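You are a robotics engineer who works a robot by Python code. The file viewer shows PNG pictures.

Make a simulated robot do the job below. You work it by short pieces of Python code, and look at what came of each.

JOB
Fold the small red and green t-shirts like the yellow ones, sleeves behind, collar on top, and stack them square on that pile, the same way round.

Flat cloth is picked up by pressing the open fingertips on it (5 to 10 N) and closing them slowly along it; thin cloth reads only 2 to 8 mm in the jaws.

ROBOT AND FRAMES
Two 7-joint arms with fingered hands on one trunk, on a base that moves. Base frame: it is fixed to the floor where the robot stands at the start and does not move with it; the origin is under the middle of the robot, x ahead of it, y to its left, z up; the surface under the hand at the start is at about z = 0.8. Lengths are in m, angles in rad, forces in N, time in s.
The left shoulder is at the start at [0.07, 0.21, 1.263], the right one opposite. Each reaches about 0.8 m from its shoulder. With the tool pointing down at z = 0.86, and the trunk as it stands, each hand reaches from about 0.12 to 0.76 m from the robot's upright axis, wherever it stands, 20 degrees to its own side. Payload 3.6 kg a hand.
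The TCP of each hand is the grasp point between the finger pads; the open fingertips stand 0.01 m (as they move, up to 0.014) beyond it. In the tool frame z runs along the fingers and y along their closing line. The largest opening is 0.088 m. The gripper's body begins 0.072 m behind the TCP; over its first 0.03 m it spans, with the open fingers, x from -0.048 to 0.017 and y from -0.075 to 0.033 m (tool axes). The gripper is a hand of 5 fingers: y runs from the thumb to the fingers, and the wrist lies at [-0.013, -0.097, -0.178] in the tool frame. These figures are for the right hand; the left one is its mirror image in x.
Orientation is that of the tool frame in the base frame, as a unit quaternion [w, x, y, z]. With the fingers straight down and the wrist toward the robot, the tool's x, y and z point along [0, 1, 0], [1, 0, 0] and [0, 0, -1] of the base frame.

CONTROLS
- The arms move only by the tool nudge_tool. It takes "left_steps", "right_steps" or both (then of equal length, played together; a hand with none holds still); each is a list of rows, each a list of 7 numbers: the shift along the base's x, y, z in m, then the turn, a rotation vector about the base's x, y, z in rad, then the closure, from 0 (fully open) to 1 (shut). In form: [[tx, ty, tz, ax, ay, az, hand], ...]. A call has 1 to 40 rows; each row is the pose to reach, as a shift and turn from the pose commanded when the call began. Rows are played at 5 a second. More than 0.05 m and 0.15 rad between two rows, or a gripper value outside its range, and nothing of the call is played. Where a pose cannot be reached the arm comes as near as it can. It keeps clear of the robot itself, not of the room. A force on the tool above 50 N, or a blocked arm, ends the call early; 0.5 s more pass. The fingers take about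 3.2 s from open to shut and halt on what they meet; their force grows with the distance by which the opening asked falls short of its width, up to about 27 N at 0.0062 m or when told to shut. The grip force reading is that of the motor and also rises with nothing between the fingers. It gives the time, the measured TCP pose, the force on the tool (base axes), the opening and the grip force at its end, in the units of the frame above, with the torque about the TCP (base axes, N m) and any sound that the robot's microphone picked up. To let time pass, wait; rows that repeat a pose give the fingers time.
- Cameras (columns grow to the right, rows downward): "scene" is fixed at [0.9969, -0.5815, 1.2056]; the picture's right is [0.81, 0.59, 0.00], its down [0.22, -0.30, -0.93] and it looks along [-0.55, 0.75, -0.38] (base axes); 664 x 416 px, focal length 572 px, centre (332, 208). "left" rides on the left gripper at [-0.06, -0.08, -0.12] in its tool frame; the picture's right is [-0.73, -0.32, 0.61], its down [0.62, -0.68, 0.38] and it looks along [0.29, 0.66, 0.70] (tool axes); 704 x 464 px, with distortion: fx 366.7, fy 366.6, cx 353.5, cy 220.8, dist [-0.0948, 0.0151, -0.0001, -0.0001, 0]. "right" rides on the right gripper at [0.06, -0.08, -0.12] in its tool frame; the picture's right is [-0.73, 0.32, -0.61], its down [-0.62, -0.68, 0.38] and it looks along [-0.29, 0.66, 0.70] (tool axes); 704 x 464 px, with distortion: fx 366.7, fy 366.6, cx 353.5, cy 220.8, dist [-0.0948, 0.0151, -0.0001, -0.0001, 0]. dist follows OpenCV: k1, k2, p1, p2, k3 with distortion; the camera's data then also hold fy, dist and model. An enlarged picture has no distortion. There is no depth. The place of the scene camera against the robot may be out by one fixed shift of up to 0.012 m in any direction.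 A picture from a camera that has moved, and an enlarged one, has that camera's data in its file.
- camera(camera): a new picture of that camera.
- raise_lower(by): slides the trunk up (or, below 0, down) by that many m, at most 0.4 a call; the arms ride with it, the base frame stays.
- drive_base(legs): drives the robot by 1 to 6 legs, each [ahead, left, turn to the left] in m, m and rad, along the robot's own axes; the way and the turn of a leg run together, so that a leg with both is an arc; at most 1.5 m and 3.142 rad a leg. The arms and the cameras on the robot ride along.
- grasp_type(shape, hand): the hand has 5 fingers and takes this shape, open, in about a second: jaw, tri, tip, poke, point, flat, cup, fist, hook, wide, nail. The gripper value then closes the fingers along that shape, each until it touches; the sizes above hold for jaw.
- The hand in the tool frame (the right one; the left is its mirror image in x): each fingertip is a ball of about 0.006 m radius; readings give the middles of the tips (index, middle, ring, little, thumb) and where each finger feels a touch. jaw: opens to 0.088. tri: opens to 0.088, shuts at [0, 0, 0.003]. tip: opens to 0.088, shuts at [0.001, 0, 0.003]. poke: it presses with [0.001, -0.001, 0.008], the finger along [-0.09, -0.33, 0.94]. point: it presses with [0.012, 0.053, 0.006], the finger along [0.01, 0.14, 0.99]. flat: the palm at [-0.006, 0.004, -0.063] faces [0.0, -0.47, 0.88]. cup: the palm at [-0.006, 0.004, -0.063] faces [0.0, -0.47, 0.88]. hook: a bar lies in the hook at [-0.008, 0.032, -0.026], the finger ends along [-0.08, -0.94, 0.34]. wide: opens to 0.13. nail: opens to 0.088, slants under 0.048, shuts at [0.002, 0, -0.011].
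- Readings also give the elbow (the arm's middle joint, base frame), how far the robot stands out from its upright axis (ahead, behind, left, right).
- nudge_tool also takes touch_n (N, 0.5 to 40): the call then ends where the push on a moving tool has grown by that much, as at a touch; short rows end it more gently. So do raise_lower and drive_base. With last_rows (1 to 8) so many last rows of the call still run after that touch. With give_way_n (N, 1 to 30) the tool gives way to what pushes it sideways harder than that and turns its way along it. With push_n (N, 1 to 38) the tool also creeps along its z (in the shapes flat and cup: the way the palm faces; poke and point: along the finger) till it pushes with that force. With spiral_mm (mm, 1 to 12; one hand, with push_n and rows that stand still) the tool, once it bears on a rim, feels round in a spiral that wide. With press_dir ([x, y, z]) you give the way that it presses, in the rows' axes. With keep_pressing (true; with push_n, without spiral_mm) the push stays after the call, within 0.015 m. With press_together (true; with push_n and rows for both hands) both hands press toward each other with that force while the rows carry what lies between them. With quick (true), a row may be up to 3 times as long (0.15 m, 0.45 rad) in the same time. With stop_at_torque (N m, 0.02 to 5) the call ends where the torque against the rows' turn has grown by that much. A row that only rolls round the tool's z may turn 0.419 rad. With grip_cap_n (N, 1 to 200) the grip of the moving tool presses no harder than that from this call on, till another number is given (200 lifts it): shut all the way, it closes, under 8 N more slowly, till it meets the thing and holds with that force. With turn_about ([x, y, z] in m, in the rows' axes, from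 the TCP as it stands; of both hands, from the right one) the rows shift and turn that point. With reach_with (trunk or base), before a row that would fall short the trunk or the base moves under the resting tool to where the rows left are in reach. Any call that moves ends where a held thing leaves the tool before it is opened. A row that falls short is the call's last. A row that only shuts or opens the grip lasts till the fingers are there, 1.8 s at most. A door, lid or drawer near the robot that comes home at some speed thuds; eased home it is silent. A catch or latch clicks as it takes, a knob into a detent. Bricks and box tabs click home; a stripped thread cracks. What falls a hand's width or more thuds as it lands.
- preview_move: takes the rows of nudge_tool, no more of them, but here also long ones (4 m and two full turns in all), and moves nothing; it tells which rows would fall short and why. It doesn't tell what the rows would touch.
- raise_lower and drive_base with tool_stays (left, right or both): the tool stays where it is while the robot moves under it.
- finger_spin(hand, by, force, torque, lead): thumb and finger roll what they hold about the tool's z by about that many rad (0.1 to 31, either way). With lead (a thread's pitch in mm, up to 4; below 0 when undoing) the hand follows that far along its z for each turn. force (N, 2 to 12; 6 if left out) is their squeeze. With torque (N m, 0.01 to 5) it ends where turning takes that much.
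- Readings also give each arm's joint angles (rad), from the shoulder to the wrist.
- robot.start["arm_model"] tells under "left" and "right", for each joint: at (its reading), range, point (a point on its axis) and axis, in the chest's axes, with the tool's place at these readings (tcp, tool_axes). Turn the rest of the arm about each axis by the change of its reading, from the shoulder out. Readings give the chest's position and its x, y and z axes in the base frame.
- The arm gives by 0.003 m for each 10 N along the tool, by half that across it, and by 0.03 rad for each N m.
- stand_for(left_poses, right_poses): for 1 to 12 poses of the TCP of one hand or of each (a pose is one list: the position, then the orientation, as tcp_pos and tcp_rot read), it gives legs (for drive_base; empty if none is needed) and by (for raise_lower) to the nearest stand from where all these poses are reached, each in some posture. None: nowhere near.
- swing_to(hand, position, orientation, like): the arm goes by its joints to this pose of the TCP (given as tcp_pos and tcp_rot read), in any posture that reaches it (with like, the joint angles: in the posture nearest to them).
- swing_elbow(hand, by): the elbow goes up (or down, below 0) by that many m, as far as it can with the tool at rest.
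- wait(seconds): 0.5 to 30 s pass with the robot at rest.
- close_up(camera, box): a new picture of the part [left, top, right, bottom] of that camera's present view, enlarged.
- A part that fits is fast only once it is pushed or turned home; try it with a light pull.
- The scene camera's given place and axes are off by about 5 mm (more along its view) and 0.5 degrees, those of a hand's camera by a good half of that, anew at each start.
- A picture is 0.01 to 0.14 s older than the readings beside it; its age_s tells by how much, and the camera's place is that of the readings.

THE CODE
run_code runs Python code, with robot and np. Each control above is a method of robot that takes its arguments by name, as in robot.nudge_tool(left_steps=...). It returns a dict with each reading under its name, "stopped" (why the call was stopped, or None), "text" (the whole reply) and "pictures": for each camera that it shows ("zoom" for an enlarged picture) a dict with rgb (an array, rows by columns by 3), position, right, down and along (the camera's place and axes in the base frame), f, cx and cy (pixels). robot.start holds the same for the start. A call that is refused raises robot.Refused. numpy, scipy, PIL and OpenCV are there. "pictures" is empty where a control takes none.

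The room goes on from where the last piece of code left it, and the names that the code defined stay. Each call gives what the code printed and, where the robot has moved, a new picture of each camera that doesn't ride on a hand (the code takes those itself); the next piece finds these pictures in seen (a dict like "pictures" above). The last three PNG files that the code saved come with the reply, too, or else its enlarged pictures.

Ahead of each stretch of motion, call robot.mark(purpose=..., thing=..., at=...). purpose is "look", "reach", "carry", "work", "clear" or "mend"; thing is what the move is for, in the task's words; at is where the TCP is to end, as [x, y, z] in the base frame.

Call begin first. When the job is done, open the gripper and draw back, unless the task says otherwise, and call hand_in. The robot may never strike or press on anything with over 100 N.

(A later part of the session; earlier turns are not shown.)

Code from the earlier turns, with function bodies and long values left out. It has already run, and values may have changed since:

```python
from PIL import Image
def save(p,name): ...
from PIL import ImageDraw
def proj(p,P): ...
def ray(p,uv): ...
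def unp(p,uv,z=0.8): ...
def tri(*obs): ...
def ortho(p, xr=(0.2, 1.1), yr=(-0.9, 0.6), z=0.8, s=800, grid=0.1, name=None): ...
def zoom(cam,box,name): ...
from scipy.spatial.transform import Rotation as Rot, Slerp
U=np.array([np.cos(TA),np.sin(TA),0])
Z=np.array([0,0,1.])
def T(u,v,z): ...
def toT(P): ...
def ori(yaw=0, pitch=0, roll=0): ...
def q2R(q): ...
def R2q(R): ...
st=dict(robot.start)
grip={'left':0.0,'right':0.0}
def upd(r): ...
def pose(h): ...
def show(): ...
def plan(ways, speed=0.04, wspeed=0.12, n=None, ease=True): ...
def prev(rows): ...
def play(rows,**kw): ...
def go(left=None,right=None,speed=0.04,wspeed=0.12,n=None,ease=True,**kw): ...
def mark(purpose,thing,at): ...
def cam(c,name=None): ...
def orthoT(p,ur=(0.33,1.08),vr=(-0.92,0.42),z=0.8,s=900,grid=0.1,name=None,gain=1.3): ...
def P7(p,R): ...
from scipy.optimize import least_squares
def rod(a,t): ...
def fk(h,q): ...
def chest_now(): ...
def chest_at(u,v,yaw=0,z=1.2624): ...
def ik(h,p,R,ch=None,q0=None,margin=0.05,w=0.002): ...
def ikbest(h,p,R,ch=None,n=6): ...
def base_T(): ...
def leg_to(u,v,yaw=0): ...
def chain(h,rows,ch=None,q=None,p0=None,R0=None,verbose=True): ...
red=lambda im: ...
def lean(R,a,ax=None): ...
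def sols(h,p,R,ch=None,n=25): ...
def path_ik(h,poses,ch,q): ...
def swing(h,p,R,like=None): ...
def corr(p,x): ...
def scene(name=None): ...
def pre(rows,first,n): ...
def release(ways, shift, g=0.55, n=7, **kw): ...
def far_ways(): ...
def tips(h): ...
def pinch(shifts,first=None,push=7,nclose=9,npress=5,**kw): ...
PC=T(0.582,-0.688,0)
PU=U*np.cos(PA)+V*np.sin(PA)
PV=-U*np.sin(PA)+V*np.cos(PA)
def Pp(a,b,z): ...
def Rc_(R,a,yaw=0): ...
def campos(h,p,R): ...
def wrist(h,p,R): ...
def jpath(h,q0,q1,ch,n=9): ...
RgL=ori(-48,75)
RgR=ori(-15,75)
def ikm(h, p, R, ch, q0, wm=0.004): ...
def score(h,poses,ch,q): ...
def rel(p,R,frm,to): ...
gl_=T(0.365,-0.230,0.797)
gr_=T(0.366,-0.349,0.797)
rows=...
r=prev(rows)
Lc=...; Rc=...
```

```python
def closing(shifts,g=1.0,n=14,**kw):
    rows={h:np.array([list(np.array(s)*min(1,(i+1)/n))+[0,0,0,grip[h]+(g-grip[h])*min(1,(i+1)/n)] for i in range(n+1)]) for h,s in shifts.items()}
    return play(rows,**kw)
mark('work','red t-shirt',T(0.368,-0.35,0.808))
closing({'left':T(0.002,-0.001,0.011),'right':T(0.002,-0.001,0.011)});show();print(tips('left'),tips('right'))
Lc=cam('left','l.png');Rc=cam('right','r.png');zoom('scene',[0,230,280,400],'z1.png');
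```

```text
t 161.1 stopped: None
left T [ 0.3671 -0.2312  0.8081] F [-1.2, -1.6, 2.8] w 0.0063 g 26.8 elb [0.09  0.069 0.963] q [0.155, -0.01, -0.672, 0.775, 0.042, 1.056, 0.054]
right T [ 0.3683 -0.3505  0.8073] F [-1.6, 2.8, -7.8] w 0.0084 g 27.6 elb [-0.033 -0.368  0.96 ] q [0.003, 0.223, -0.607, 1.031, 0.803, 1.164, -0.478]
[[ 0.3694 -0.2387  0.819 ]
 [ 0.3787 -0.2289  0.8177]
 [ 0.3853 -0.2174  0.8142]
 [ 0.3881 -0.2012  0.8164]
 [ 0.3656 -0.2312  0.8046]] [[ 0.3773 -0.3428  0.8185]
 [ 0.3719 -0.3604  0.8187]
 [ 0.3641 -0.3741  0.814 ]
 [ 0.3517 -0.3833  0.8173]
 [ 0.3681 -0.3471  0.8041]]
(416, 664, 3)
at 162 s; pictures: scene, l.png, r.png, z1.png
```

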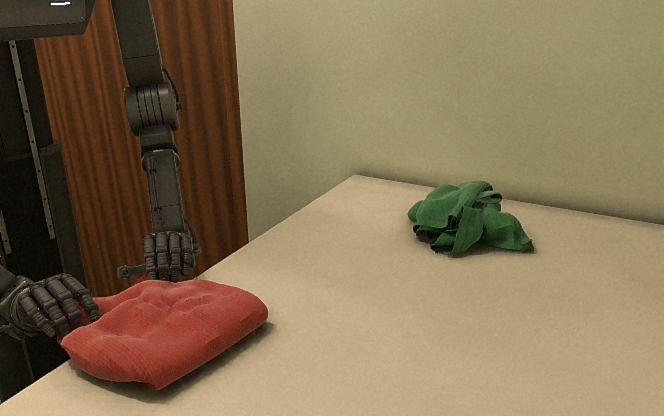

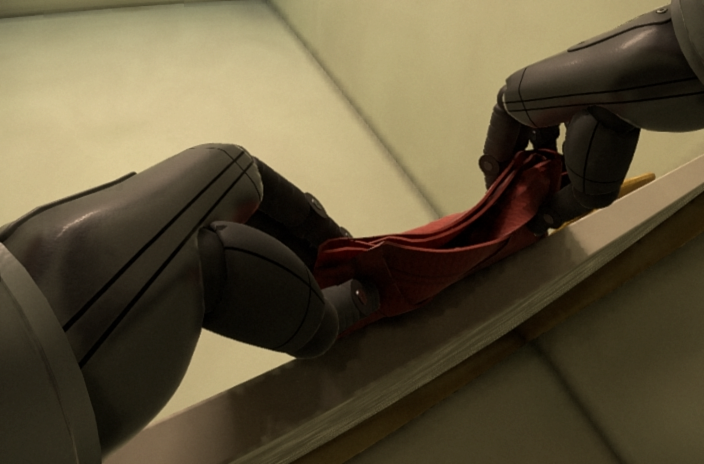

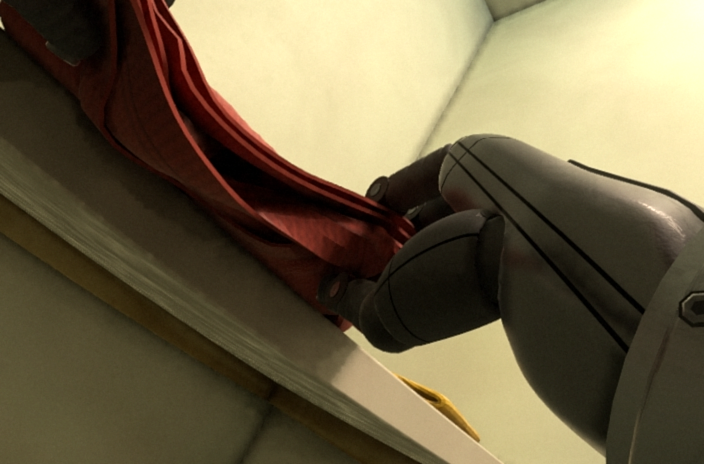

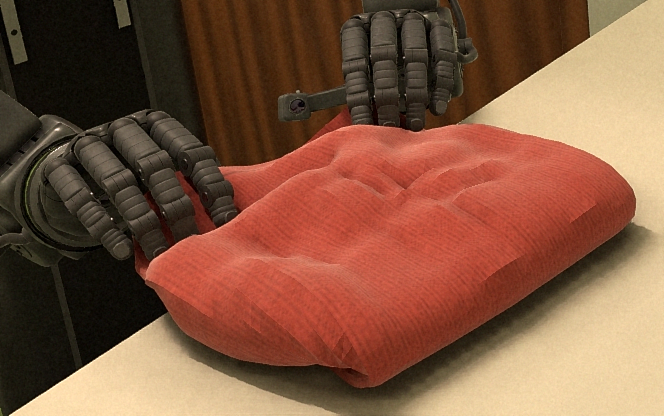

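```python
RL=pose('left')[1];RR=pose('right')[1]
pp=[(0.375,0.86,5),(0.42,0.935,20),(0.47,0.995,38)]
rows=plan({'left':[(T(u,-0.230,z),lean(RL,a),1) for u,z,a in pp],'right':[(T(u,-0.352,z),lean(RR,a),1) for u,z,a in pp]},speed=0.022);r=prev(rows)
if 'every row' in r['text']:
    mark('carry','red t-shirt',T(0.47,-0.352,1.095));play(rows);show();upd(robot.raise_lower(by=0.10));show();print(st['stands out'])
    Lc=cam('left','l.png');Rc=cam('right','r.png')
```

```text
every row is in reach
left fingertips at the last pose, as now bent (base frame): [[0.506, -0.166, 1.002], [0.511, -0.155, 0.996], [0.514, -0.143, 0.988], [0.514, -0.126, 0.988], [0.495, -0.16, 0.994]]
right fingertips at the last pose, as now bent (base frame): [[0.528, -0.27, 0.999], [0.526, -0.289, 1.001], [0.52, -0.302, 1.002], [0.514, -0.313, 1.013], [0.514, -0.276, 0.993]]
t 164.8 stopped: None
left T [ 0.47   -0.2299  0.9946] F [-0.9, -0.8, 0.6] w 0.0027 g 26.9 elb [0.125 0.111 0.971] q [0.237, 0.133, -0.513, 1.744, 0.337, -0.393, 0.384]
right T [ 0.4702 -0.3517  0.9951] F [-0.7, 1.6, -3.4] w 0.0057 g 26.5 elb [ 0.028 -0.407  0.979] q [0.222, 0.305, -0.436, 1.958, 2.745, 0.934, -2.564]
t 166.7 stopped: None
left T [ 0.4702 -0.2305  1.0941] F [-0.4, -0.9, 0.8] w 0.0027 g 26.7 elb [0.122 0.108 1.07 ] q [0.23, 0.12, -0.501, 1.742, 0.354, -0.396, 0.351]
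right T [ 0.4702 -0.352   1.0941] F [-1.1, 1.9, -3.4] w 0.0057 g 27.1 elb [ 0.027 -0.406  1.078] q [0.216, 0.3, -0.431, 1.958, 2.744, 0.929, -2.569]
[0.61, 0.27, 0.3, 0.36]
at 167 s; pictures: scene, l.png, r.png
```

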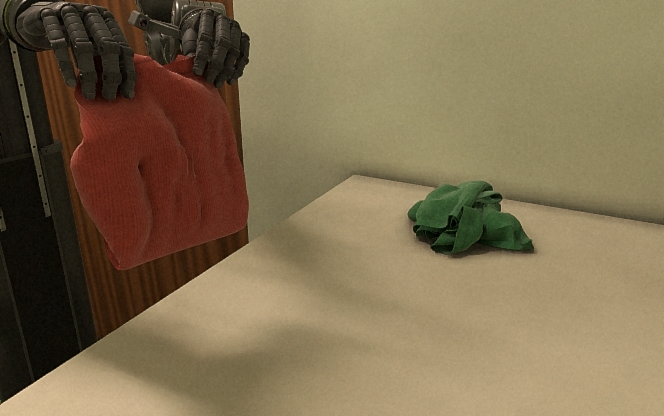

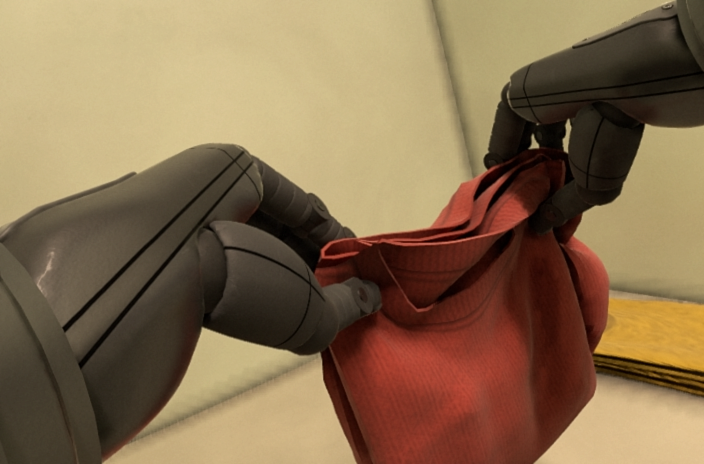

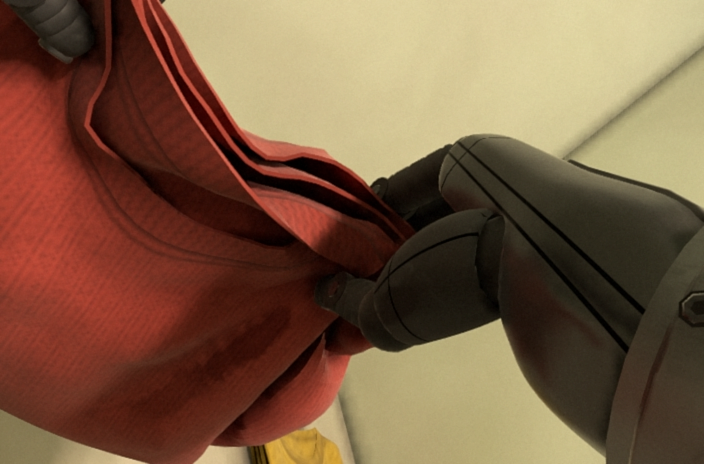

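```python
S=scene()
RgL2=RL;RgR2=RR
def pl_(pp,h): return [(Pp(a,0.061 if h=='left' else -0.061,z),Rc_(RgL2 if h=='left' else RgR2,l,10.5)) for a,z,l in pp]
pp=[(-0.09,1.08,40),(-0.085,1.02,50),(-0.04,0.985,62),(0.0,0.95,75),(0.045,0.90,88),(0.085,0.86,100)]
for bu in (0.10,0.16,0.22):
  for bv in (-0.30,-0.36,-0.42):
    for by in (0,-15,-30):
        ch=chest_at(bu,bv,by,1.36);a=score('left',pl_(pp,'left'),ch,st['left_joint angles']);b=score('right',pl_(pp,'right'),ch,st['right_joint angles'])
        print(bu,bv,by,np.round(a[:4],3),np.round(b[:4],3),np.round([q[4] for q in b[4]],2))
```

```text
0.1 -0.3 0 [ 0.083  0.02  -0.23  -0.229] [ 0.028  0.02  -0.817 -0.609] [2.08 2.25 2.84 2.84 1.13 1.71]
0.1 -0.3 -15 [ 0.035  0.078 -0.286 -0.223] [ 0.038  0.02  -0.815 -0.604] [2.78 2.84 2.84 2.84 1.85 1.85]
0.1 -0.3 -30 [ 0.     0.244 -0.275 -0.223] [ 0.078  0.02  -0.81  -0.595] [2.84 2.84 2.84 2.84 2.25 1.94]
0.1 -0.36 0 [ 0.049  0.02  -0.29  -0.247] [ 0.16   0.02  -0.857 -0.742] [2.84 2.74 2.73 2.84 2.84 2.84]
0.1 -0.36 -15 [ 0.006  0.137 -0.321 -0.24 ] [ 0.041  0.02  -0.872 -0.637] [2.83 2.84 2.84 2.84 1.39 1.86]
0.1 -0.36 -30 [ 0.     0.245 -0.262 -0.237] [ 0.067  0.02  -0.867 -0.631] [2.84 2.84 2.84 2.84 2.13 1.9 ]
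0.1 -0.42 0 [ 0.023  0.02  -0.342 -0.284] [ 0.071  0.02  -0.908 -0.713] [2.82 2.79 2.84 2.84 2.84 1.88]
0.1 -0.42 -15 [ 0.     0.02  -0.336 -0.283] [ 0.053  0.02  -0.923 -0.669] [2.84 2.84 2.84 2.84 1.18 1.76]
0.1 -0.42 -30 [ 0.     0.02  -0.326 -0.27 ] [ 0.06   0.02  -0.916 -0.665] [2.84 2.84 2.84 2.84 1.9  1.86]
0.16 -0.3 0 [ 0.051  0.02  -0.23  -0.221] [ 0.132  0.02  -0.814 -0.696] [2.84 2.84 2.84 2.84 2.84 2.84]
0.16 -0.3 -15 [ 0.003  0.05  -0.289 -0.211] [ 0.029  0.02  -0.822 -0.635] [2.13 2.49 2.84 2.84 1.04 1.53]
0.16 -0.3 -30 [ 0.     0.248 -0.229 -0.21 ] [ 0.037  0.02  -0.81  -0.601] [2.84 2.84 2.84 2.84 1.8  2.06]
0.16 -0.36 0 [ 0.014  0.02  -0.29  -0.231] [ 0.135  0.02  -0.874 -0.743] [2.8  2.73 2.75 2.84 2.84 2.84]
0.16 -0.36 -15 [ 0.     0.246 -0.252 -0.226] [ 0.063  0.02  -0.88  -0.687] [2.36 2.67 2.84 2.84 2.84 1.92]
0.16 -0.36 -30 [ 0.     0.332 -0.235 -0.219] [ 0.04   0.02  -0.867 -0.635] [2.84 2.84 2.84 2.84 1.35 1.81]
0.16 -0.42 0 [ 0.     0.02  -0.343 -0.277] [ 0.071  0.02  -0.937 -0.769] [2.19 2.39 2.84 2.84 2.84 1.29]
0.16 -0.42 -15 [ 0.     0.052 -0.317 -0.259] [ 0.075  0.02  -0.915 -0.726] [2.73 2.82 2.84 2.84 2.84 1.75]
0.16 -0.42 -30 [ 0.     0.371 -0.248 -0.226] [ 0.052  0.02  -0.919 -0.667] [2.84 2.84 2.84 2.84 1.15 1.62]
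0.22 -0.3 0 [ 0.024  0.02  -0.23  -0.212] [ 0.     0.02  -0.663 -0.632] [1.83 1.29 0.82 0.56 0.4  0.31]
0.22 -0.3 -15 [ 0.     0.131 -0.227 -0.203] [ 0.052  0.02  -0.825 -0.696] [1.9  2.14 2.84 2.84 2.84 1.59]
0.22 -0.3 -30 [ 0.    0.22 -0.23 -0.2 ] [ 0.027  0.02  -0.818 -0.637] [2.74 2.84 2.84 2.84 1.03 1.47]
0.22 -0.36 0 [ 0.     0.162 -0.249 -0.22 ] [ 0.115  0.02  -0.855 -0.705] [2.84 2.84 2.84 2.84 2.84 2.84]
0.22 -0.36 -15 [ 0.     0.282 -0.231 -0.213] [ 0.063  0.02  -0.885 -0.745] [2.08 2.34 2.84 2.84 2.84 1.33]
0.22 -0.36 -30 [ 0.     0.338 -0.23  -0.202] [ 0.064  0.02  -0.866 -0.69 ] [2.77 2.84 2.84 2.84 2.84 1.83]
0.22 -0.42 0 [ 0.     0.283 -0.271 -0.246] [ 0.09   0.02  -0.938 -0.839] [1.92 2.18 2.68 2.84 2.84 2.84]
0.22 -0.42 -15 [ 0.     0.413 -0.237 -0.219] [ 0.074  0.02  -0.94  -0.782] [2.2  2.47 2.84 2.84 2.84 1.23]
0.22 -0.42 -30 [ 0.     0.385 -0.229 -0.202] [ 0.076  0.02  -0.911 -0.731] [2.79 2.84 2.84 2.84 2.84 1.67]
at 167 s; pictures: none, as the robot has not moved
```

```python
ch=chest_now();q=np.array(st['right_joint angles']);p,Rcur=pose('right');a0,B0,_,_=fk('right',q)
def f(x):
    qq=q.copy();qq[:4]=x[:4];qq[5]=0.0;qq[6]=x[4];a,B,_,_=fk('right',qq)
    return np.r_[(a-a0)*50,0.3*Rot.from_matrix(B@B0.T).as_rotvec(),0.5*(qq[1]-q[1])]
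s=least_squares(f,np.r_[q[:4],q[6]]);qs=q.copy();qs[:4]=s.x[:4];qs[5]=0;qs[6]=s.x[4]
a,B,J,_=fk('right',qs);dR=Rot.from_matrix(ch[1]@B@B0.T@ch[1].T);print(qs,np.degrees(toT(dR.as_rotvec())))
Rs_=dR*Rcur
print(campos('right',p,Rs_),campos('left',*pose('left')))
qt=qs.copy();qt[4]=0.0;qt[6]=qs[6]+qs[4]
for s_ in np.linspace(0,1,6):
    a,B,_,_=fk('right',qs+(qt-qs)*s_);print(a-a0,np.degrees(Rot.from_matrix(B@B0.T).magnitude()))
```

```text
[ 0.0243  0.2532 -0.2     1.7843  2.744   0.     -2.6083] [  0.146  -25.4142  18.0696]
[ 0.3243 -0.302   1.0695] [ 0.3345 -0.1687  1.1408]
[ 0. -0. -0.] 31.183576926276494
[ 0.     -0.     -0.0001] 31.184775505785147
[ 0.     -0.0001 -0.0001] 31.187164988190077
[ 0.     -0.0001 -0.0001] 31.19004341808379
[ 0.     -0.0001 -0.0001] 31.19256539099366
[ 0.     -0.0001 -0.    ] 31.193990364268668
at 167 s; pictures: none, as the robot has not moved
```

```python
rows=plan({'right':[(p,Rs_,1)]},wspeed=0.09);r=prev(rows)
mark('carry','red t-shirt',p);play(rows);show()
```

```text
every row is in reach
right fingertips at the last pose, as now bent (base frame): [[0.522, -0.268, 1.102], [0.525, -0.284, 1.103], [0.524, -0.301, 1.102], [0.517, -0.314, 1.109], [0.514, -0.276, 1.091]]
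t 169.1 stopped: None
left T [ 0.4698 -0.2308  1.0948] F [-1.0, -0.8, 0.8] w 0.0027 g 27.2 elb [0.122 0.107 1.07 ] q [0.232, 0.12, -0.501, 1.744, 0.353, -0.4, 0.351]
right T [ 0.4698 -0.3517  1.0945] F [-0.5, 2.8, -6.6] w 0.0048 g 27.2 elb [-0.025 -0.39   1.064] q [0.026, 0.253, -0.201, 1.787, 2.382, 0.003, -2.248]
at 169 s; pictures: scene
```

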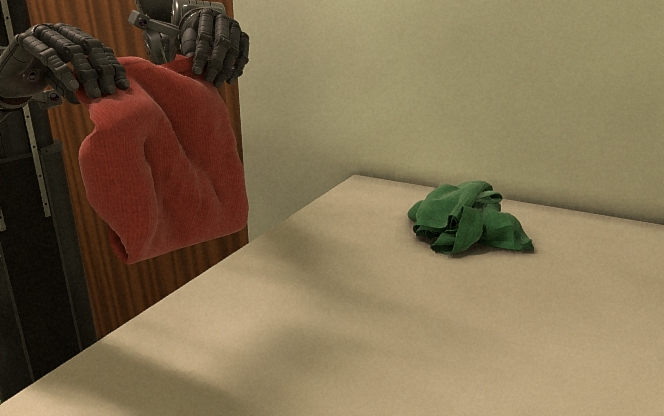

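```python
Rt=Slerp([0,1],Rot.concatenate([Rs_,Rcur]))(0.15)
qn=np.array(st['right_joint angles']);seed=qn.copy();seed[4]=-0.35;seed[5]=-0.14;seed[6]=qn[4]+qn[6]+0.35
qt,e,J=ik('right',p,Rt,None,seed);print(qt,e);jpath('right',qn,qt,chest_now(),6)
try:
    swing('right',p,Rt,qt);show()
except robot.Refused as ex: print(ex)
```

```text
[ 0.0389  0.2534 -0.2217  1.8207 -0.3499 -0.1369  0.4813] 8.89471142093989e-07
  tcp [ 0.47 -0.35  1.1 ] elb [-0.03 -0.39  1.06] wr [ 0.27 -0.37  1.09]
  tcp [ 0.47 -0.34  1.1 ] elb [-0.02 -0.39  1.06] wr [ 0.27 -0.37  1.09]
  tcp [ 0.47 -0.34  1.1 ] elb [-0.02 -0.39  1.06] wr [ 0.27 -0.37  1.1 ]
  tcp [ 0.47 -0.33  1.09] elb [-0.02 -0.39  1.06] wr [ 0.27 -0.37  1.1 ]
  tcp [ 0.47 -0.34  1.09] elb [-0.02 -0.39  1.06] wr [ 0.27 -0.37  1.1 ]
  tcp [ 0.47 -0.35  1.09] elb [-0.02 -0.39  1.06] wr [ 0.27 -0.37  1.1 ]
t 172.3 stopped: None
left T [ 0.4699 -0.2306  1.0949] F [-0.5, -1.4, 1.0] w 0.0027 g 27.0 elb [0.122 0.107 1.07 ] q [0.232, 0.12, -0.501, 1.744, 0.354, -0.398, 0.351]
right T [ 0.4708 -0.352   1.0937] F [-0.3, 3.0, -6.6] w 0.0033 g 27.2 elb [-0.023 -0.388  1.065] q [0.033, 0.25, -0.216, 1.829, -0.278, -0.136, 0.403]
at 172 s; pictures: scene
```

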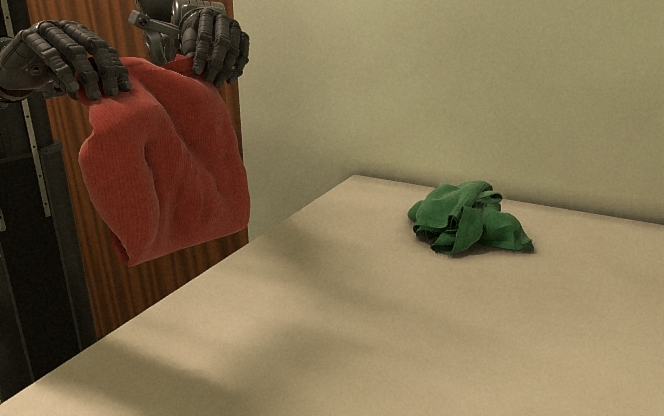

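```python
mark('carry','red t-shirt',Pp(-0.09,-0.061,1.08))
go(right=[(p,Rcur,1)],wspeed=0.11);show()
upd(robot.drive_base(legs=[leg_to(0.17,-0.35,-15)]));show();print(base_T(),st['stands out'])
pp=[(-0.09,1.08,40),(-0.085,1.02,50),(-0.04,0.985,62),(0.0,0.95,75),(0.045,0.90,88),(0.085,0.86,100)]
rows=plan({h:[(a,b,1) for a,b in pl_(pp,h)] for h in('left','right')},speed=0.025);print(len(rows['left']));r=prev(rows)
Lc=cam('left','l.png');Rc=cam('right','r.png')
```

```text
t 174.0 stopped: None
left T [ 0.47   -0.2304  1.0947] F [-0.4, -1.2, 0.5] w 0.0027 g 26.7 elb [0.122 0.107 1.07 ] q [0.23, 0.12, -0.501, 1.744, 0.353, -0.398, 0.351]
right T [ 0.4703 -0.3523  1.0941] F [-0.9, 2.3, -3.1] w 0.0033 g 27.0 elb [ 0.022 -0.383  1.071] q [0.182, 0.223, -0.363, 1.957, -0.4, -0.894, 0.482]
t 177.2 stopped: None
left T [ 0.704  -0.5406  1.0946] F [-0.9, -1.3, 0.9] w 0.0027 g 26.6 elb [ 0.388 -0.173  1.07 ] q [0.23, 0.122, -0.501, 1.742, 0.354, -0.396, 0.351]
right T [ 0.6929 -0.6619  1.0947] F [-0.8, 1.2, -3.3] w 0.0033 g 26.9 elb [ 0.244 -0.654  1.071] q [0.182, 0.223, -0.363, 1.958, -0.398, -0.894, 0.48]
(np.float64(0.1662735041341748), np.float64(-0.35671647259825634), np.float64(-15.160901982543713)) [0.61, 0.27, 0.3, 0.33]
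26
every row is in reach
left fingertips at the last pose, as now bent (base frame): [[0.749, -0.515, 0.857], [0.741, -0.506, 0.848], [0.731, -0.497, 0.842], [0.728, -0.481, 0.839], [0.734, -0.513, 0.862]]
right fingertips at the last pose, as now bent (base frame): [[0.783, -0.619, 0.85], [0.787, -0.632, 0.854], [0.787, -0.646, 0.863], [0.797, -0.653, 0.876], [0.772, -0.624, 0.859]]
at 177 s; pictures: scene, l.png, r.png
```

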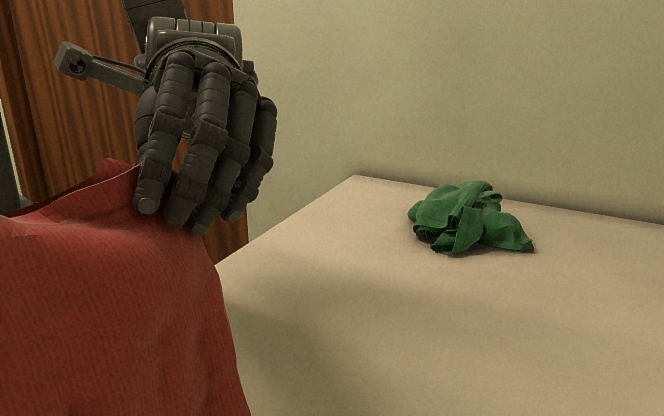

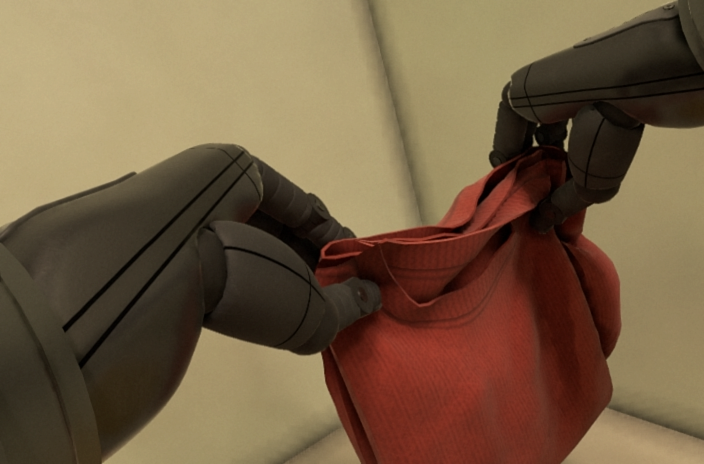

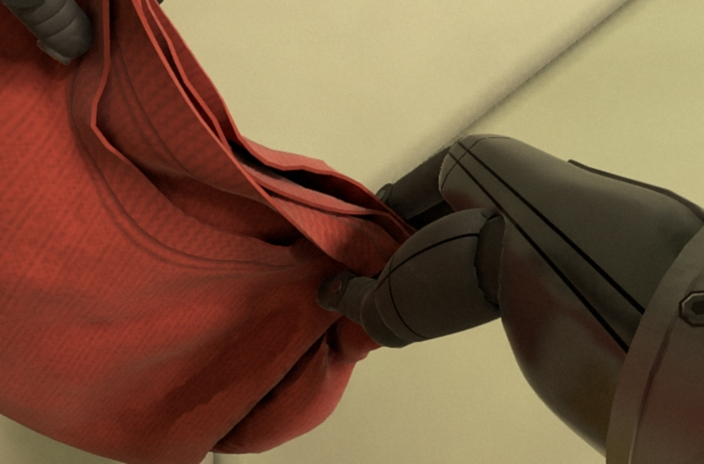

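```python
for a in ((122,269),(248,228),(71,160)):
    d=ray(S,a)[0];o=np.array(S['position']);print(a,[np.round(toT(o+d*(u-o@U)/(d@U)),3) for u in (0.47,0.485,0.50)])
def ppose(a,b,z,l,h,yaw=11): return (Pp(a,b+(0.061 if h=='left' else -0.061),z),Rc_(RgL2 if h=='left' else RgR2,l,yaw),1)
rows=plan({h:[ppose(-0.092,0.005,1.065,48,h)] for h in('left','right')},speed=0.025);r=prev(rows)
mark('carry','red t-shirt',Pp(-0.092,-0.056,1.065));play(rows);show();print(st['stands out'])
Lc=cam('left','l.png');Rc=cam('right','r.png')
```

```text
(122, 269) [array([ 0.47 , -0.369,  0.924]), array([ 0.485, -0.381,  0.933]), array([ 0.5  , -0.393,  0.943])]
(248, 228) [array([ 0.47 , -0.157,  0.886]), array([ 0.485, -0.176,  0.896]), array([ 0.5  , -0.196,  0.907])]
(71, 160) [array([ 0.47 , -0.404,  1.048]), array([ 0.485, -0.415,  1.054]), array([ 0.5  , -0.426,  1.059])]
every row is in reach
left fingertips at the last pose, as now bent (base frame): [[0.578, -0.568, 1.071], [0.579, -0.556, 1.062], [0.576, -0.545, 1.054], [0.574, -0.528, 1.054], [0.565, -0.566, 1.064]]
right fingertips at the last pose, as now bent (base frame): [[0.619, -0.67, 1.066], [0.619, -0.684, 1.067], [0.614, -0.7, 1.07], [0.612, -0.711, 1.083], [0.605, -0.676, 1.062]]
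t 183.0 stopped: None
left T [ 0.4786 -0.6396  1.0652] F [-0.5, -1.1, 0.5] w 0.0027 g 27.1 elb [ 0.347 -0.223  1.065] q [0.202, -0.024, -1.321, 1.806, -0.991, -1.162, 1.723]
right T [ 0.5009 -0.7597  1.065 ] F [-0.4, 1.5, -2.5] w 0.0033 g 27.2 elb [ 0.043 -0.798  1.199] q [-0.59, 0.939, 0.141, 2.309, 0.232, -0.522, 0.459]
[0.46, 0.27, 0.27, 0.54]
at 183 s; pictures: scene, l.png, r.png
```

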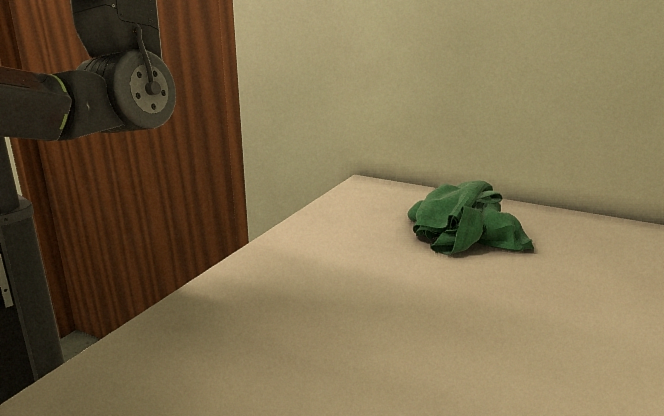

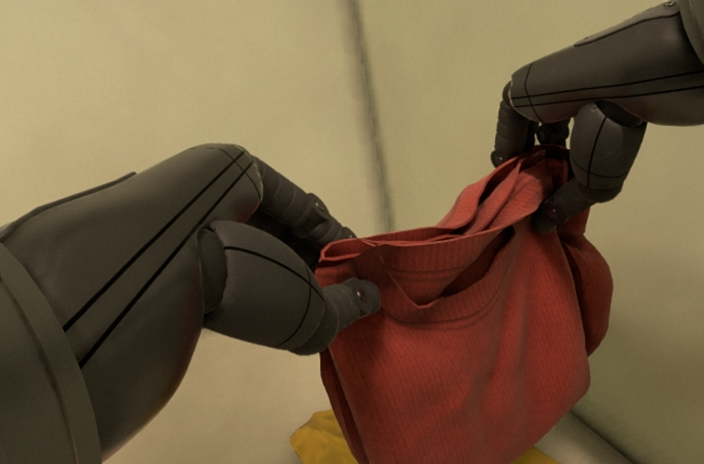

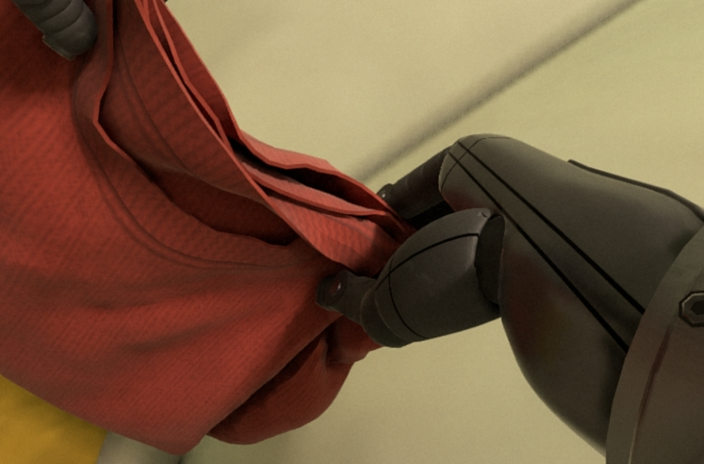

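```python
mark('carry','red t-shirt',pose('right')[0])
r=upd(robot.swing_elbow(hand='right',by=-0.10));show();print(st['stands out'])
Lc=cam('left','l.png');Rc=cam('right','r.png')
X,e=tri((Lc,(590,380)),(Rc,(184,457)));print(toT(X),e)
def toP(X): X=np.asarray(X)-PC; return np.stack([X@PU,X@PV,X@Z],-1)
print(toP(X),toP(unp(Lc,[(291,440)],0.825)))
```

```text
t 184.7 stopped: None
left T [ 0.4792 -0.6403  1.0653] F [-0.8, -1.4, 0.6] w 0.0027 g 27.2 elb [ 0.347 -0.224  1.065] q [0.202, -0.028, -1.321, 1.803, -0.99, -1.162, 1.721]
right T [ 0.5013 -0.7603  1.0646] F [0.0, 0.9, -2.1] w 0.0033 g 27.3 elb [ 0.057 -0.684  1.102] q [-0.436, 0.428, 0.316, 2.306, 0.693, -0.784, -0.365]
[0.46, 0.27, 0.27, 0.41]
[ 0.4909 -0.7926  0.9356] [np.float64(0.0018699101761634747), np.float64(0.0018699101761634948)]
[-0.1086 -0.0862  0.9356] [[0.0986 0.0901 0.825 ]]
at 185 s; pictures: scene, l.png, r.png
```

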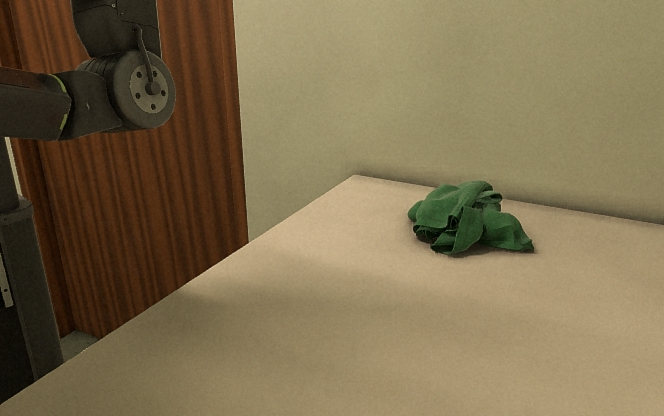

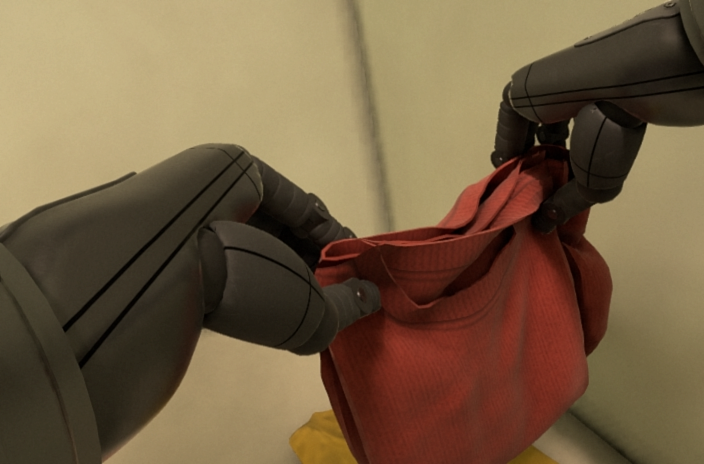

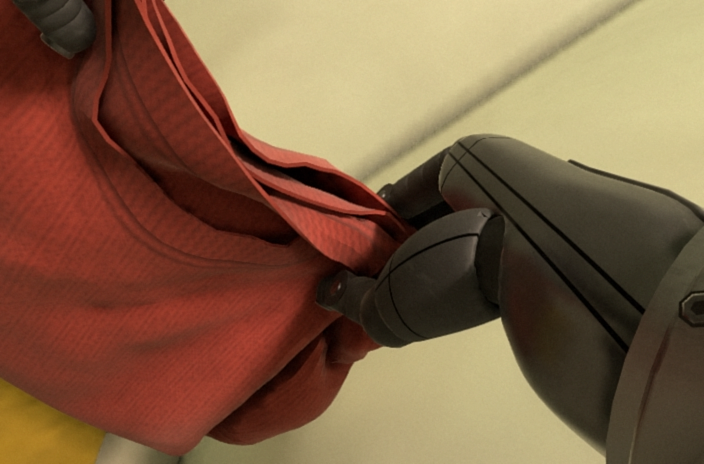

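```python
def overlay(p,lines,name,gain=1.4,sc=1):
    I=Image.fromarray(np.clip(p['rgb']*gain,0,255).astype(np.uint8));d=ImageDraw.Draw(I)
    for pts,col in lines:
        pts=np.array(pts);P=np.concatenate([np.linspace(a,b,12) for a,b in zip(pts[:-1],pts[1:])]);uv=proj(p,P)
        for a,b in zip(uv[:-1],uv[1:]):
            if a[0]>-5000 and b[0]>-5000: d.line([tuple(a),tuple(b)],fill=col)
    I.save(name)
pileo=[Pp(-0.101,0.089,0.835),Pp(0.095,0.09,0.825),Pp(0.095,-0.09,0.825),Pp(-0.101,-0.089,0.835),Pp(-0.101,0.089,0.835)]
hang=[Pp(-0.092,0.085,1.065),Pp(-0.092,0.085,0.87),Pp(-0.092,-0.08,0.87),Pp(-0.092,-0.08,1.065)]
overlay(Lc,[(pileo,(0,255,255)),(hang,(255,255,255))],'l.png');overlay(Rc,[(pileo,(0,255,255)),(hang,(255,255,255))],'r.png')
```

```text
at 185 s; pictures: l.png, r.png
```

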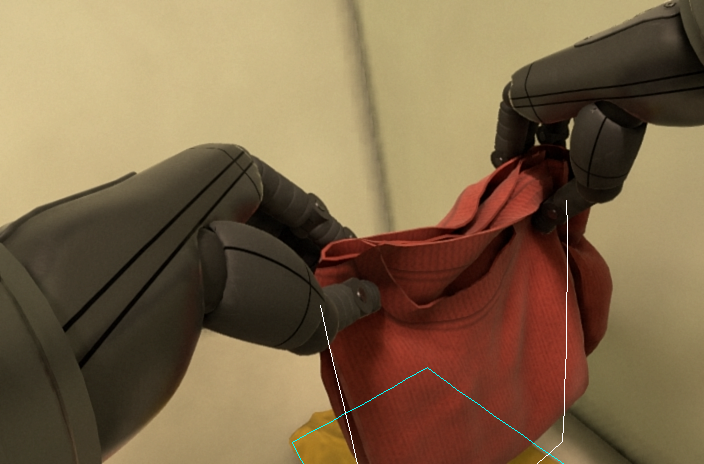

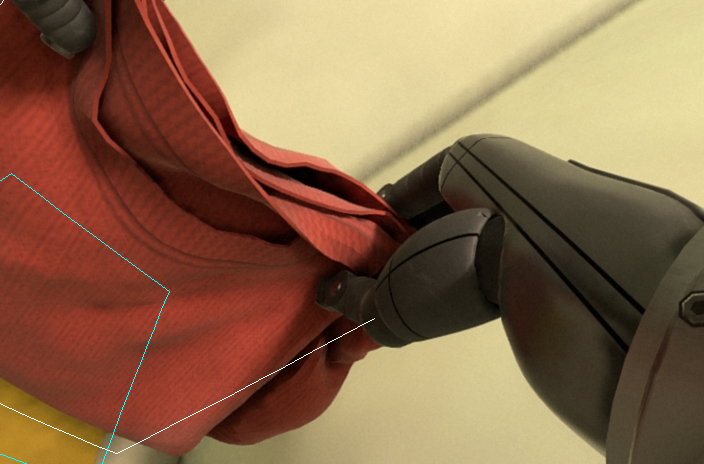

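```python
pp=[(-0.097,1.012,52),(-0.06,1.002,60),(-0.005,0.978,72)]
rows=plan({h:[ppose(a,0.002,z,l,h) for a,z,l in pp] for h in('left','right')},speed=0.016);r=prev(rows)
if 'every row' in r['text']:
    mark('carry','red t-shirt',Pp(0.078,-0.059,0.862));play(rows);show();print(st['stands out'])
    Lc=cam('left');Rc=cam('right');overlay(Lc,[(pileo,(0,255,255))],'l.png');overlay(Rc,[(pileo,(0,255,255))],'r.png')
```

```text
every row is in reach
left fingertips at the last pose, as now bent (base frame): [[0.663, -0.541, 0.98], [0.66, -0.531, 0.97], [0.654, -0.521, 0.961], [0.652, -0.504, 0.96], [0.648, -0.539, 0.978]]
right fingertips at the last pose, as now bent (base frame): [[0.701, -0.645, 0.973], [0.702, -0.658, 0.978], [0.699, -0.674, 0.983], [0.703, -0.683, 0.997], [0.686, -0.651, 0.976]]
t 191.1 stopped: None
left T [ 0.5654 -0.6261  0.978 ] F [-0.7, -1.4, 0.4] w 0.0027 g 27.1 elb [ 0.39  -0.203  1.073] q [0.304, 0.068, -1.11, 1.618, -0.496, -0.895, 1.857]
right T [ 0.5879 -0.7465  0.9785] F [-1.5, 0.3, -0.7] w 0.0033 g 26.5 elb [ 0.196 -0.687  1.075] q [0.049, 0.346, -0.042, 1.906, 0.321, -1.178, -0.305]
[0.55, 0.27, 0.28, 0.38]
at 191 s; pictures: scene, l.png, r.png
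```

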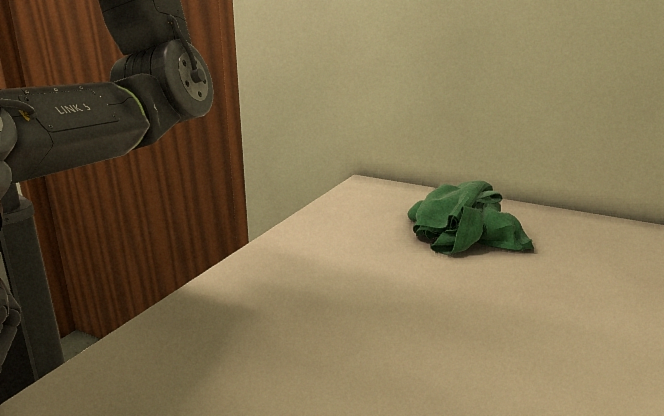

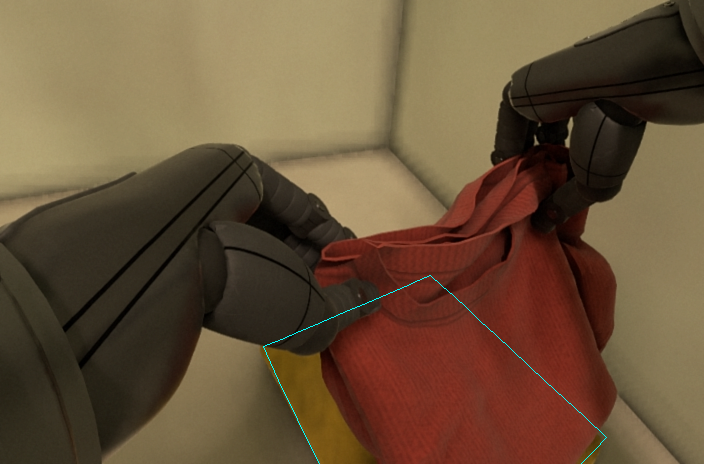

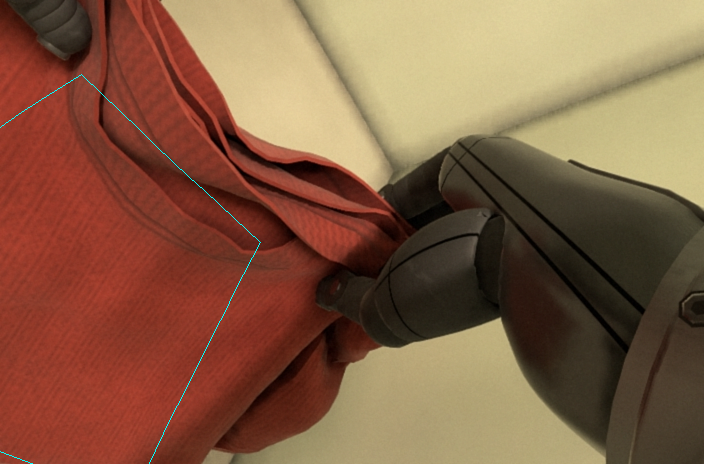

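```python
show()
pp=[(0.037,0.945,84),(0.064,0.902,94),(0.074,0.864,102)]
rows=plan({h:[ppose(a,0.002,z,l,h) for a,z,l in pp] for h in('left','right')},speed=0.016);r=prev(rows)
if 'every row' in r['text']:
    mark('carry','red t-shirt',Pp(0.074,-0.059,0.864));play(rows);show();print(st['stands out'])
    Lc=cam('left');Rc=cam('right');overlay(Lc,[(pileo,(0,255,255))],'l.png');overlay(Rc,[(pileo,(0,255,255))],'r.png')
```

```text
t 191.1 stopped: None
left T [ 0.5654 -0.6261  0.978 ] F [-0.7, -1.4, 0.4] w 0.0027 g 27.1 elb [ 0.39  -0.203  1.073] q [0.304, 0.068, -1.11, 1.618, -0.496, -0.895, 1.857]
right T [ 0.5879 -0.7465  0.9785] F [-1.5, 0.3, -0.7] w 0.0033 g 26.5 elb [ 0.196 -0.687  1.075] q [0.049, 0.346, -0.042, 1.906, 0.321, -1.178, -0.305]
every row is in reach
left fingertips at the last pose, as now bent (base frame): [[0.737, -0.517, 0.86], [0.73, -0.508, 0.852], [0.72, -0.5, 0.846], [0.717, -0.483, 0.843], [0.723, -0.514, 0.865]]
right fingertips at the last pose, as now bent (base frame): [[0.773, -0.621, 0.853], [0.775, -0.634, 0.859], [0.776, -0.648, 0.867], [0.787, -0.654, 0.879], [0.761, -0.626, 0.864]]
t 194.1 stopped: None
left T [ 0.644  -0.6118  0.8647] F [-0.9, -0.5, 3.6] w 0.0015 g 26.4 elb [ 0.461 -0.229  1.112] q [0.579, 0.047, -1.136, 0.962, 0.429, -0.44, 1.679]
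right T [ 0.6658 -0.7316  0.8641] F [-1.0, -1.2, 2.1] w 0.0033 g 27.3 elb [ 0.366 -0.675  1.137] q [0.654, 0.197, -0.515, 0.864, 0.234, -1.182, -0.227]
[0.64, 0.27, 0.28, 0.33]
at 194 s; pictures: scene, l.png, r.png
```

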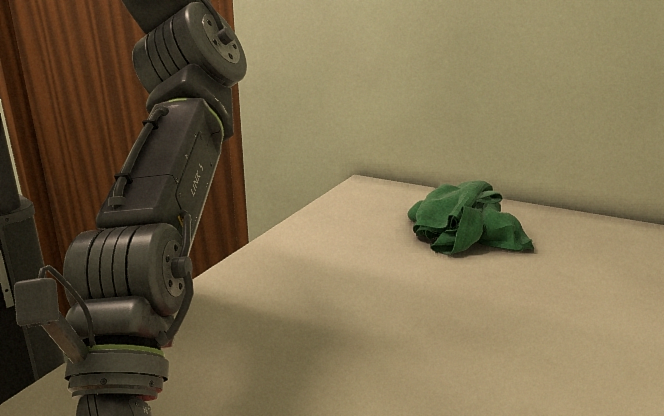

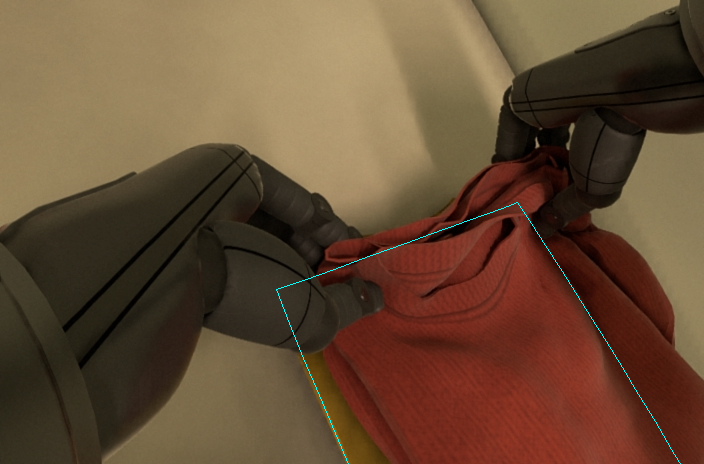

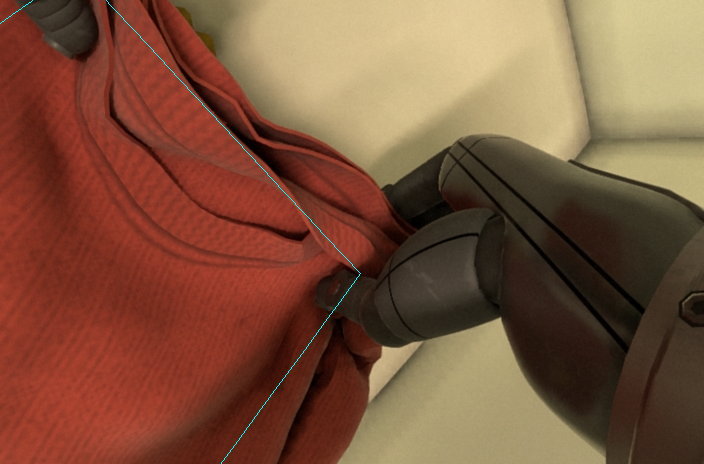

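```python
print(toP(Lc['position']),toP(Rc['position']))
for z in (0.84,0.85): print(z,toP(unp(Lc,[(325,360),(350,410),(388,462),(700,380),(672,335),(660,290)],z)),toP(unp(Rc,[(283,462),(335,462),(370,390)],z)))
print(toP(unp(Lc,[(305,360),(347,460)],0.828)))
for h in('left','right'): print(h,toP(pose(h)[0]+pose(h)[1].apply(np.array(st[h+'_fingertips']))),toP(PC+pose(h)[1].apply([0,1,0])))
```

```text
[0.0567 0.1243 1.0065] [0.0532 0.0355 0.9875]
0.84 [[ 0.0548  0.084   0.84  ]
 [ 0.0314  0.0822  0.84  ]
 [ 0.0054  0.0758  0.84  ]
 [-0.0651 -0.1404  0.84  ]
 [-0.0319 -0.1392  0.84  ]
 [-0.0044 -0.1553  0.84  ]] [[-0.0062 -0.113   0.84  ]
 [ 0.0051 -0.1457  0.84  ]
 [ 0.0479 -0.1348  0.84  ]]
0.85 [[ 0.0549  0.0864  0.85  ]
 [ 0.0329  0.0848  0.85  ]
 [ 0.0085  0.0787  0.85  ]
 [-0.0578 -0.1245  0.85  ]
 [-0.0266 -0.1234  0.85  ]
 [-0.0007 -0.1385  0.85  ]] [[-0.0022 -0.103   0.85  ]
 [ 0.0084 -0.1334  0.85  ]
 [ 0.0483 -0.1233  0.85  ]]
[[0.0584 0.0899 0.828 ]
 [0.0114 0.0891 0.828 ]]
left [[0.0845 0.0554 0.8626]
 [0.0805 0.0644 0.8533]
 [0.0734 0.079  0.8473]
 [0.0756 0.0947 0.8447]
 [0.0705 0.0624 0.8661]] [ 0.9116 -0.1789 -0.3701]
right [[ 0.0839 -0.0537  0.854 ]
 [ 0.0812 -0.0669  0.8597]
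 [ 0.0782 -0.0808  0.8678]
 [ 0.0856 -0.0905  0.8798]
 [ 0.0704 -0.054   0.8638]] [ 0.8934 -0.0632 -0.4448]
at 194 s; pictures: none, as the robot has not moved
```

```python
mark('carry','red t-shirt',Pp(0.078,-0.051,0.866))
go(**{h:[ppose(0.078,0.010,0.867,102,h)] for h in('left','right')},speed=0.008);show()
sh={h:pose(h)[1].apply([0,-0.011,0])+Z*0.001 for h in('left','right')}
ways={'left':[(Pp(0.115,0.085,0.872),None,0.65),(Pp(0.135,0.10,0.90),None,0.5),(Pp(0.07,0.14,0.99),ori(-45,-10),0.3)],'right':[(Pp(0.112,-0.051,0.872),None,0.65),(Pp(0.13,-0.04,0.90),None,0.5),(Pp(0.0,-0.02,1.02),ori(-15,-10),0.3)]}
rows=release(ways,sh,g=0.68,n=6,speed=0.022);r=prev(rows);print(len(rows['left']))
if 'every row' in r['text']:
    mark('clear','red t-shirt',ways['right'][-1][0]);play(rows);show();print(st['stands out'])
    Lc=cam('left');Rc=cam('right');overlay(Lc,[(pileo,(0,255,255))],'l.png');overlay(Rc,[(pileo,(0,255,255))],'r.png')
```

```text
t 195.3 stopped: None
left T [ 0.6457 -0.6048  0.8663] F [-0.9, -1.7, 0.4] w 0.0006 g 12.3 elb [ 0.461 -0.22   1.11 ] q [0.572, 0.075, -1.134, 1.002, 0.428, -0.443, 1.672]
right T [ 0.6682 -0.7248  0.8663] F [-0.8, -1.5, 0.3] w 0.0033 g 26.8 elb [ 0.368 -0.672  1.136] q [0.654, 0.187, -0.518, 0.874, 0.225, -1.196, -0.213]
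every row is in reach
left fingertips at the last pose, as now bent (base frame): [[0.702, -0.451, 0.983], [0.709, -0.438, 0.984], [0.712, -0.422, 0.99], [0.722, -0.415, 0.999], [0.691, -0.439, 0.989]]
right fingertips at the last pose, as now bent (base frame): [[0.694, -0.61, 1.014], [0.69, -0.623, 1.016], [0.683, -0.638, 1.019], [0.685, -0.651, 1.029], [0.679, -0.61, 1.02]]
25
t 200.8 stopped: stopped in row 25 (right hand): the arm was blocked (forearm on something outside); the commanded pose is now the measured one
left T [ 0.6433 -0.5407  0.9874] F [-0.5, -0.2, 0.0] w 0.0618 g 0.1 elb [ 0.569 -0.188  1.232] q [1.124, 0.276, -1.571, 1.506, 0.806, -1.051, 0.969]
right T [ 0.6152 -0.704   1.0126] F [0.4, -0.3, 0.3] w 0.0615 g 0.1 elb [ 0.28  -0.802  1.178] q [0.607, 0.742, -0.77, 1.796, 0.63, -1.388, 0.667]
[0.59, 0.27, 0.32, 0.48]
at 201 s; pictures: scene, l.png, r.png
```

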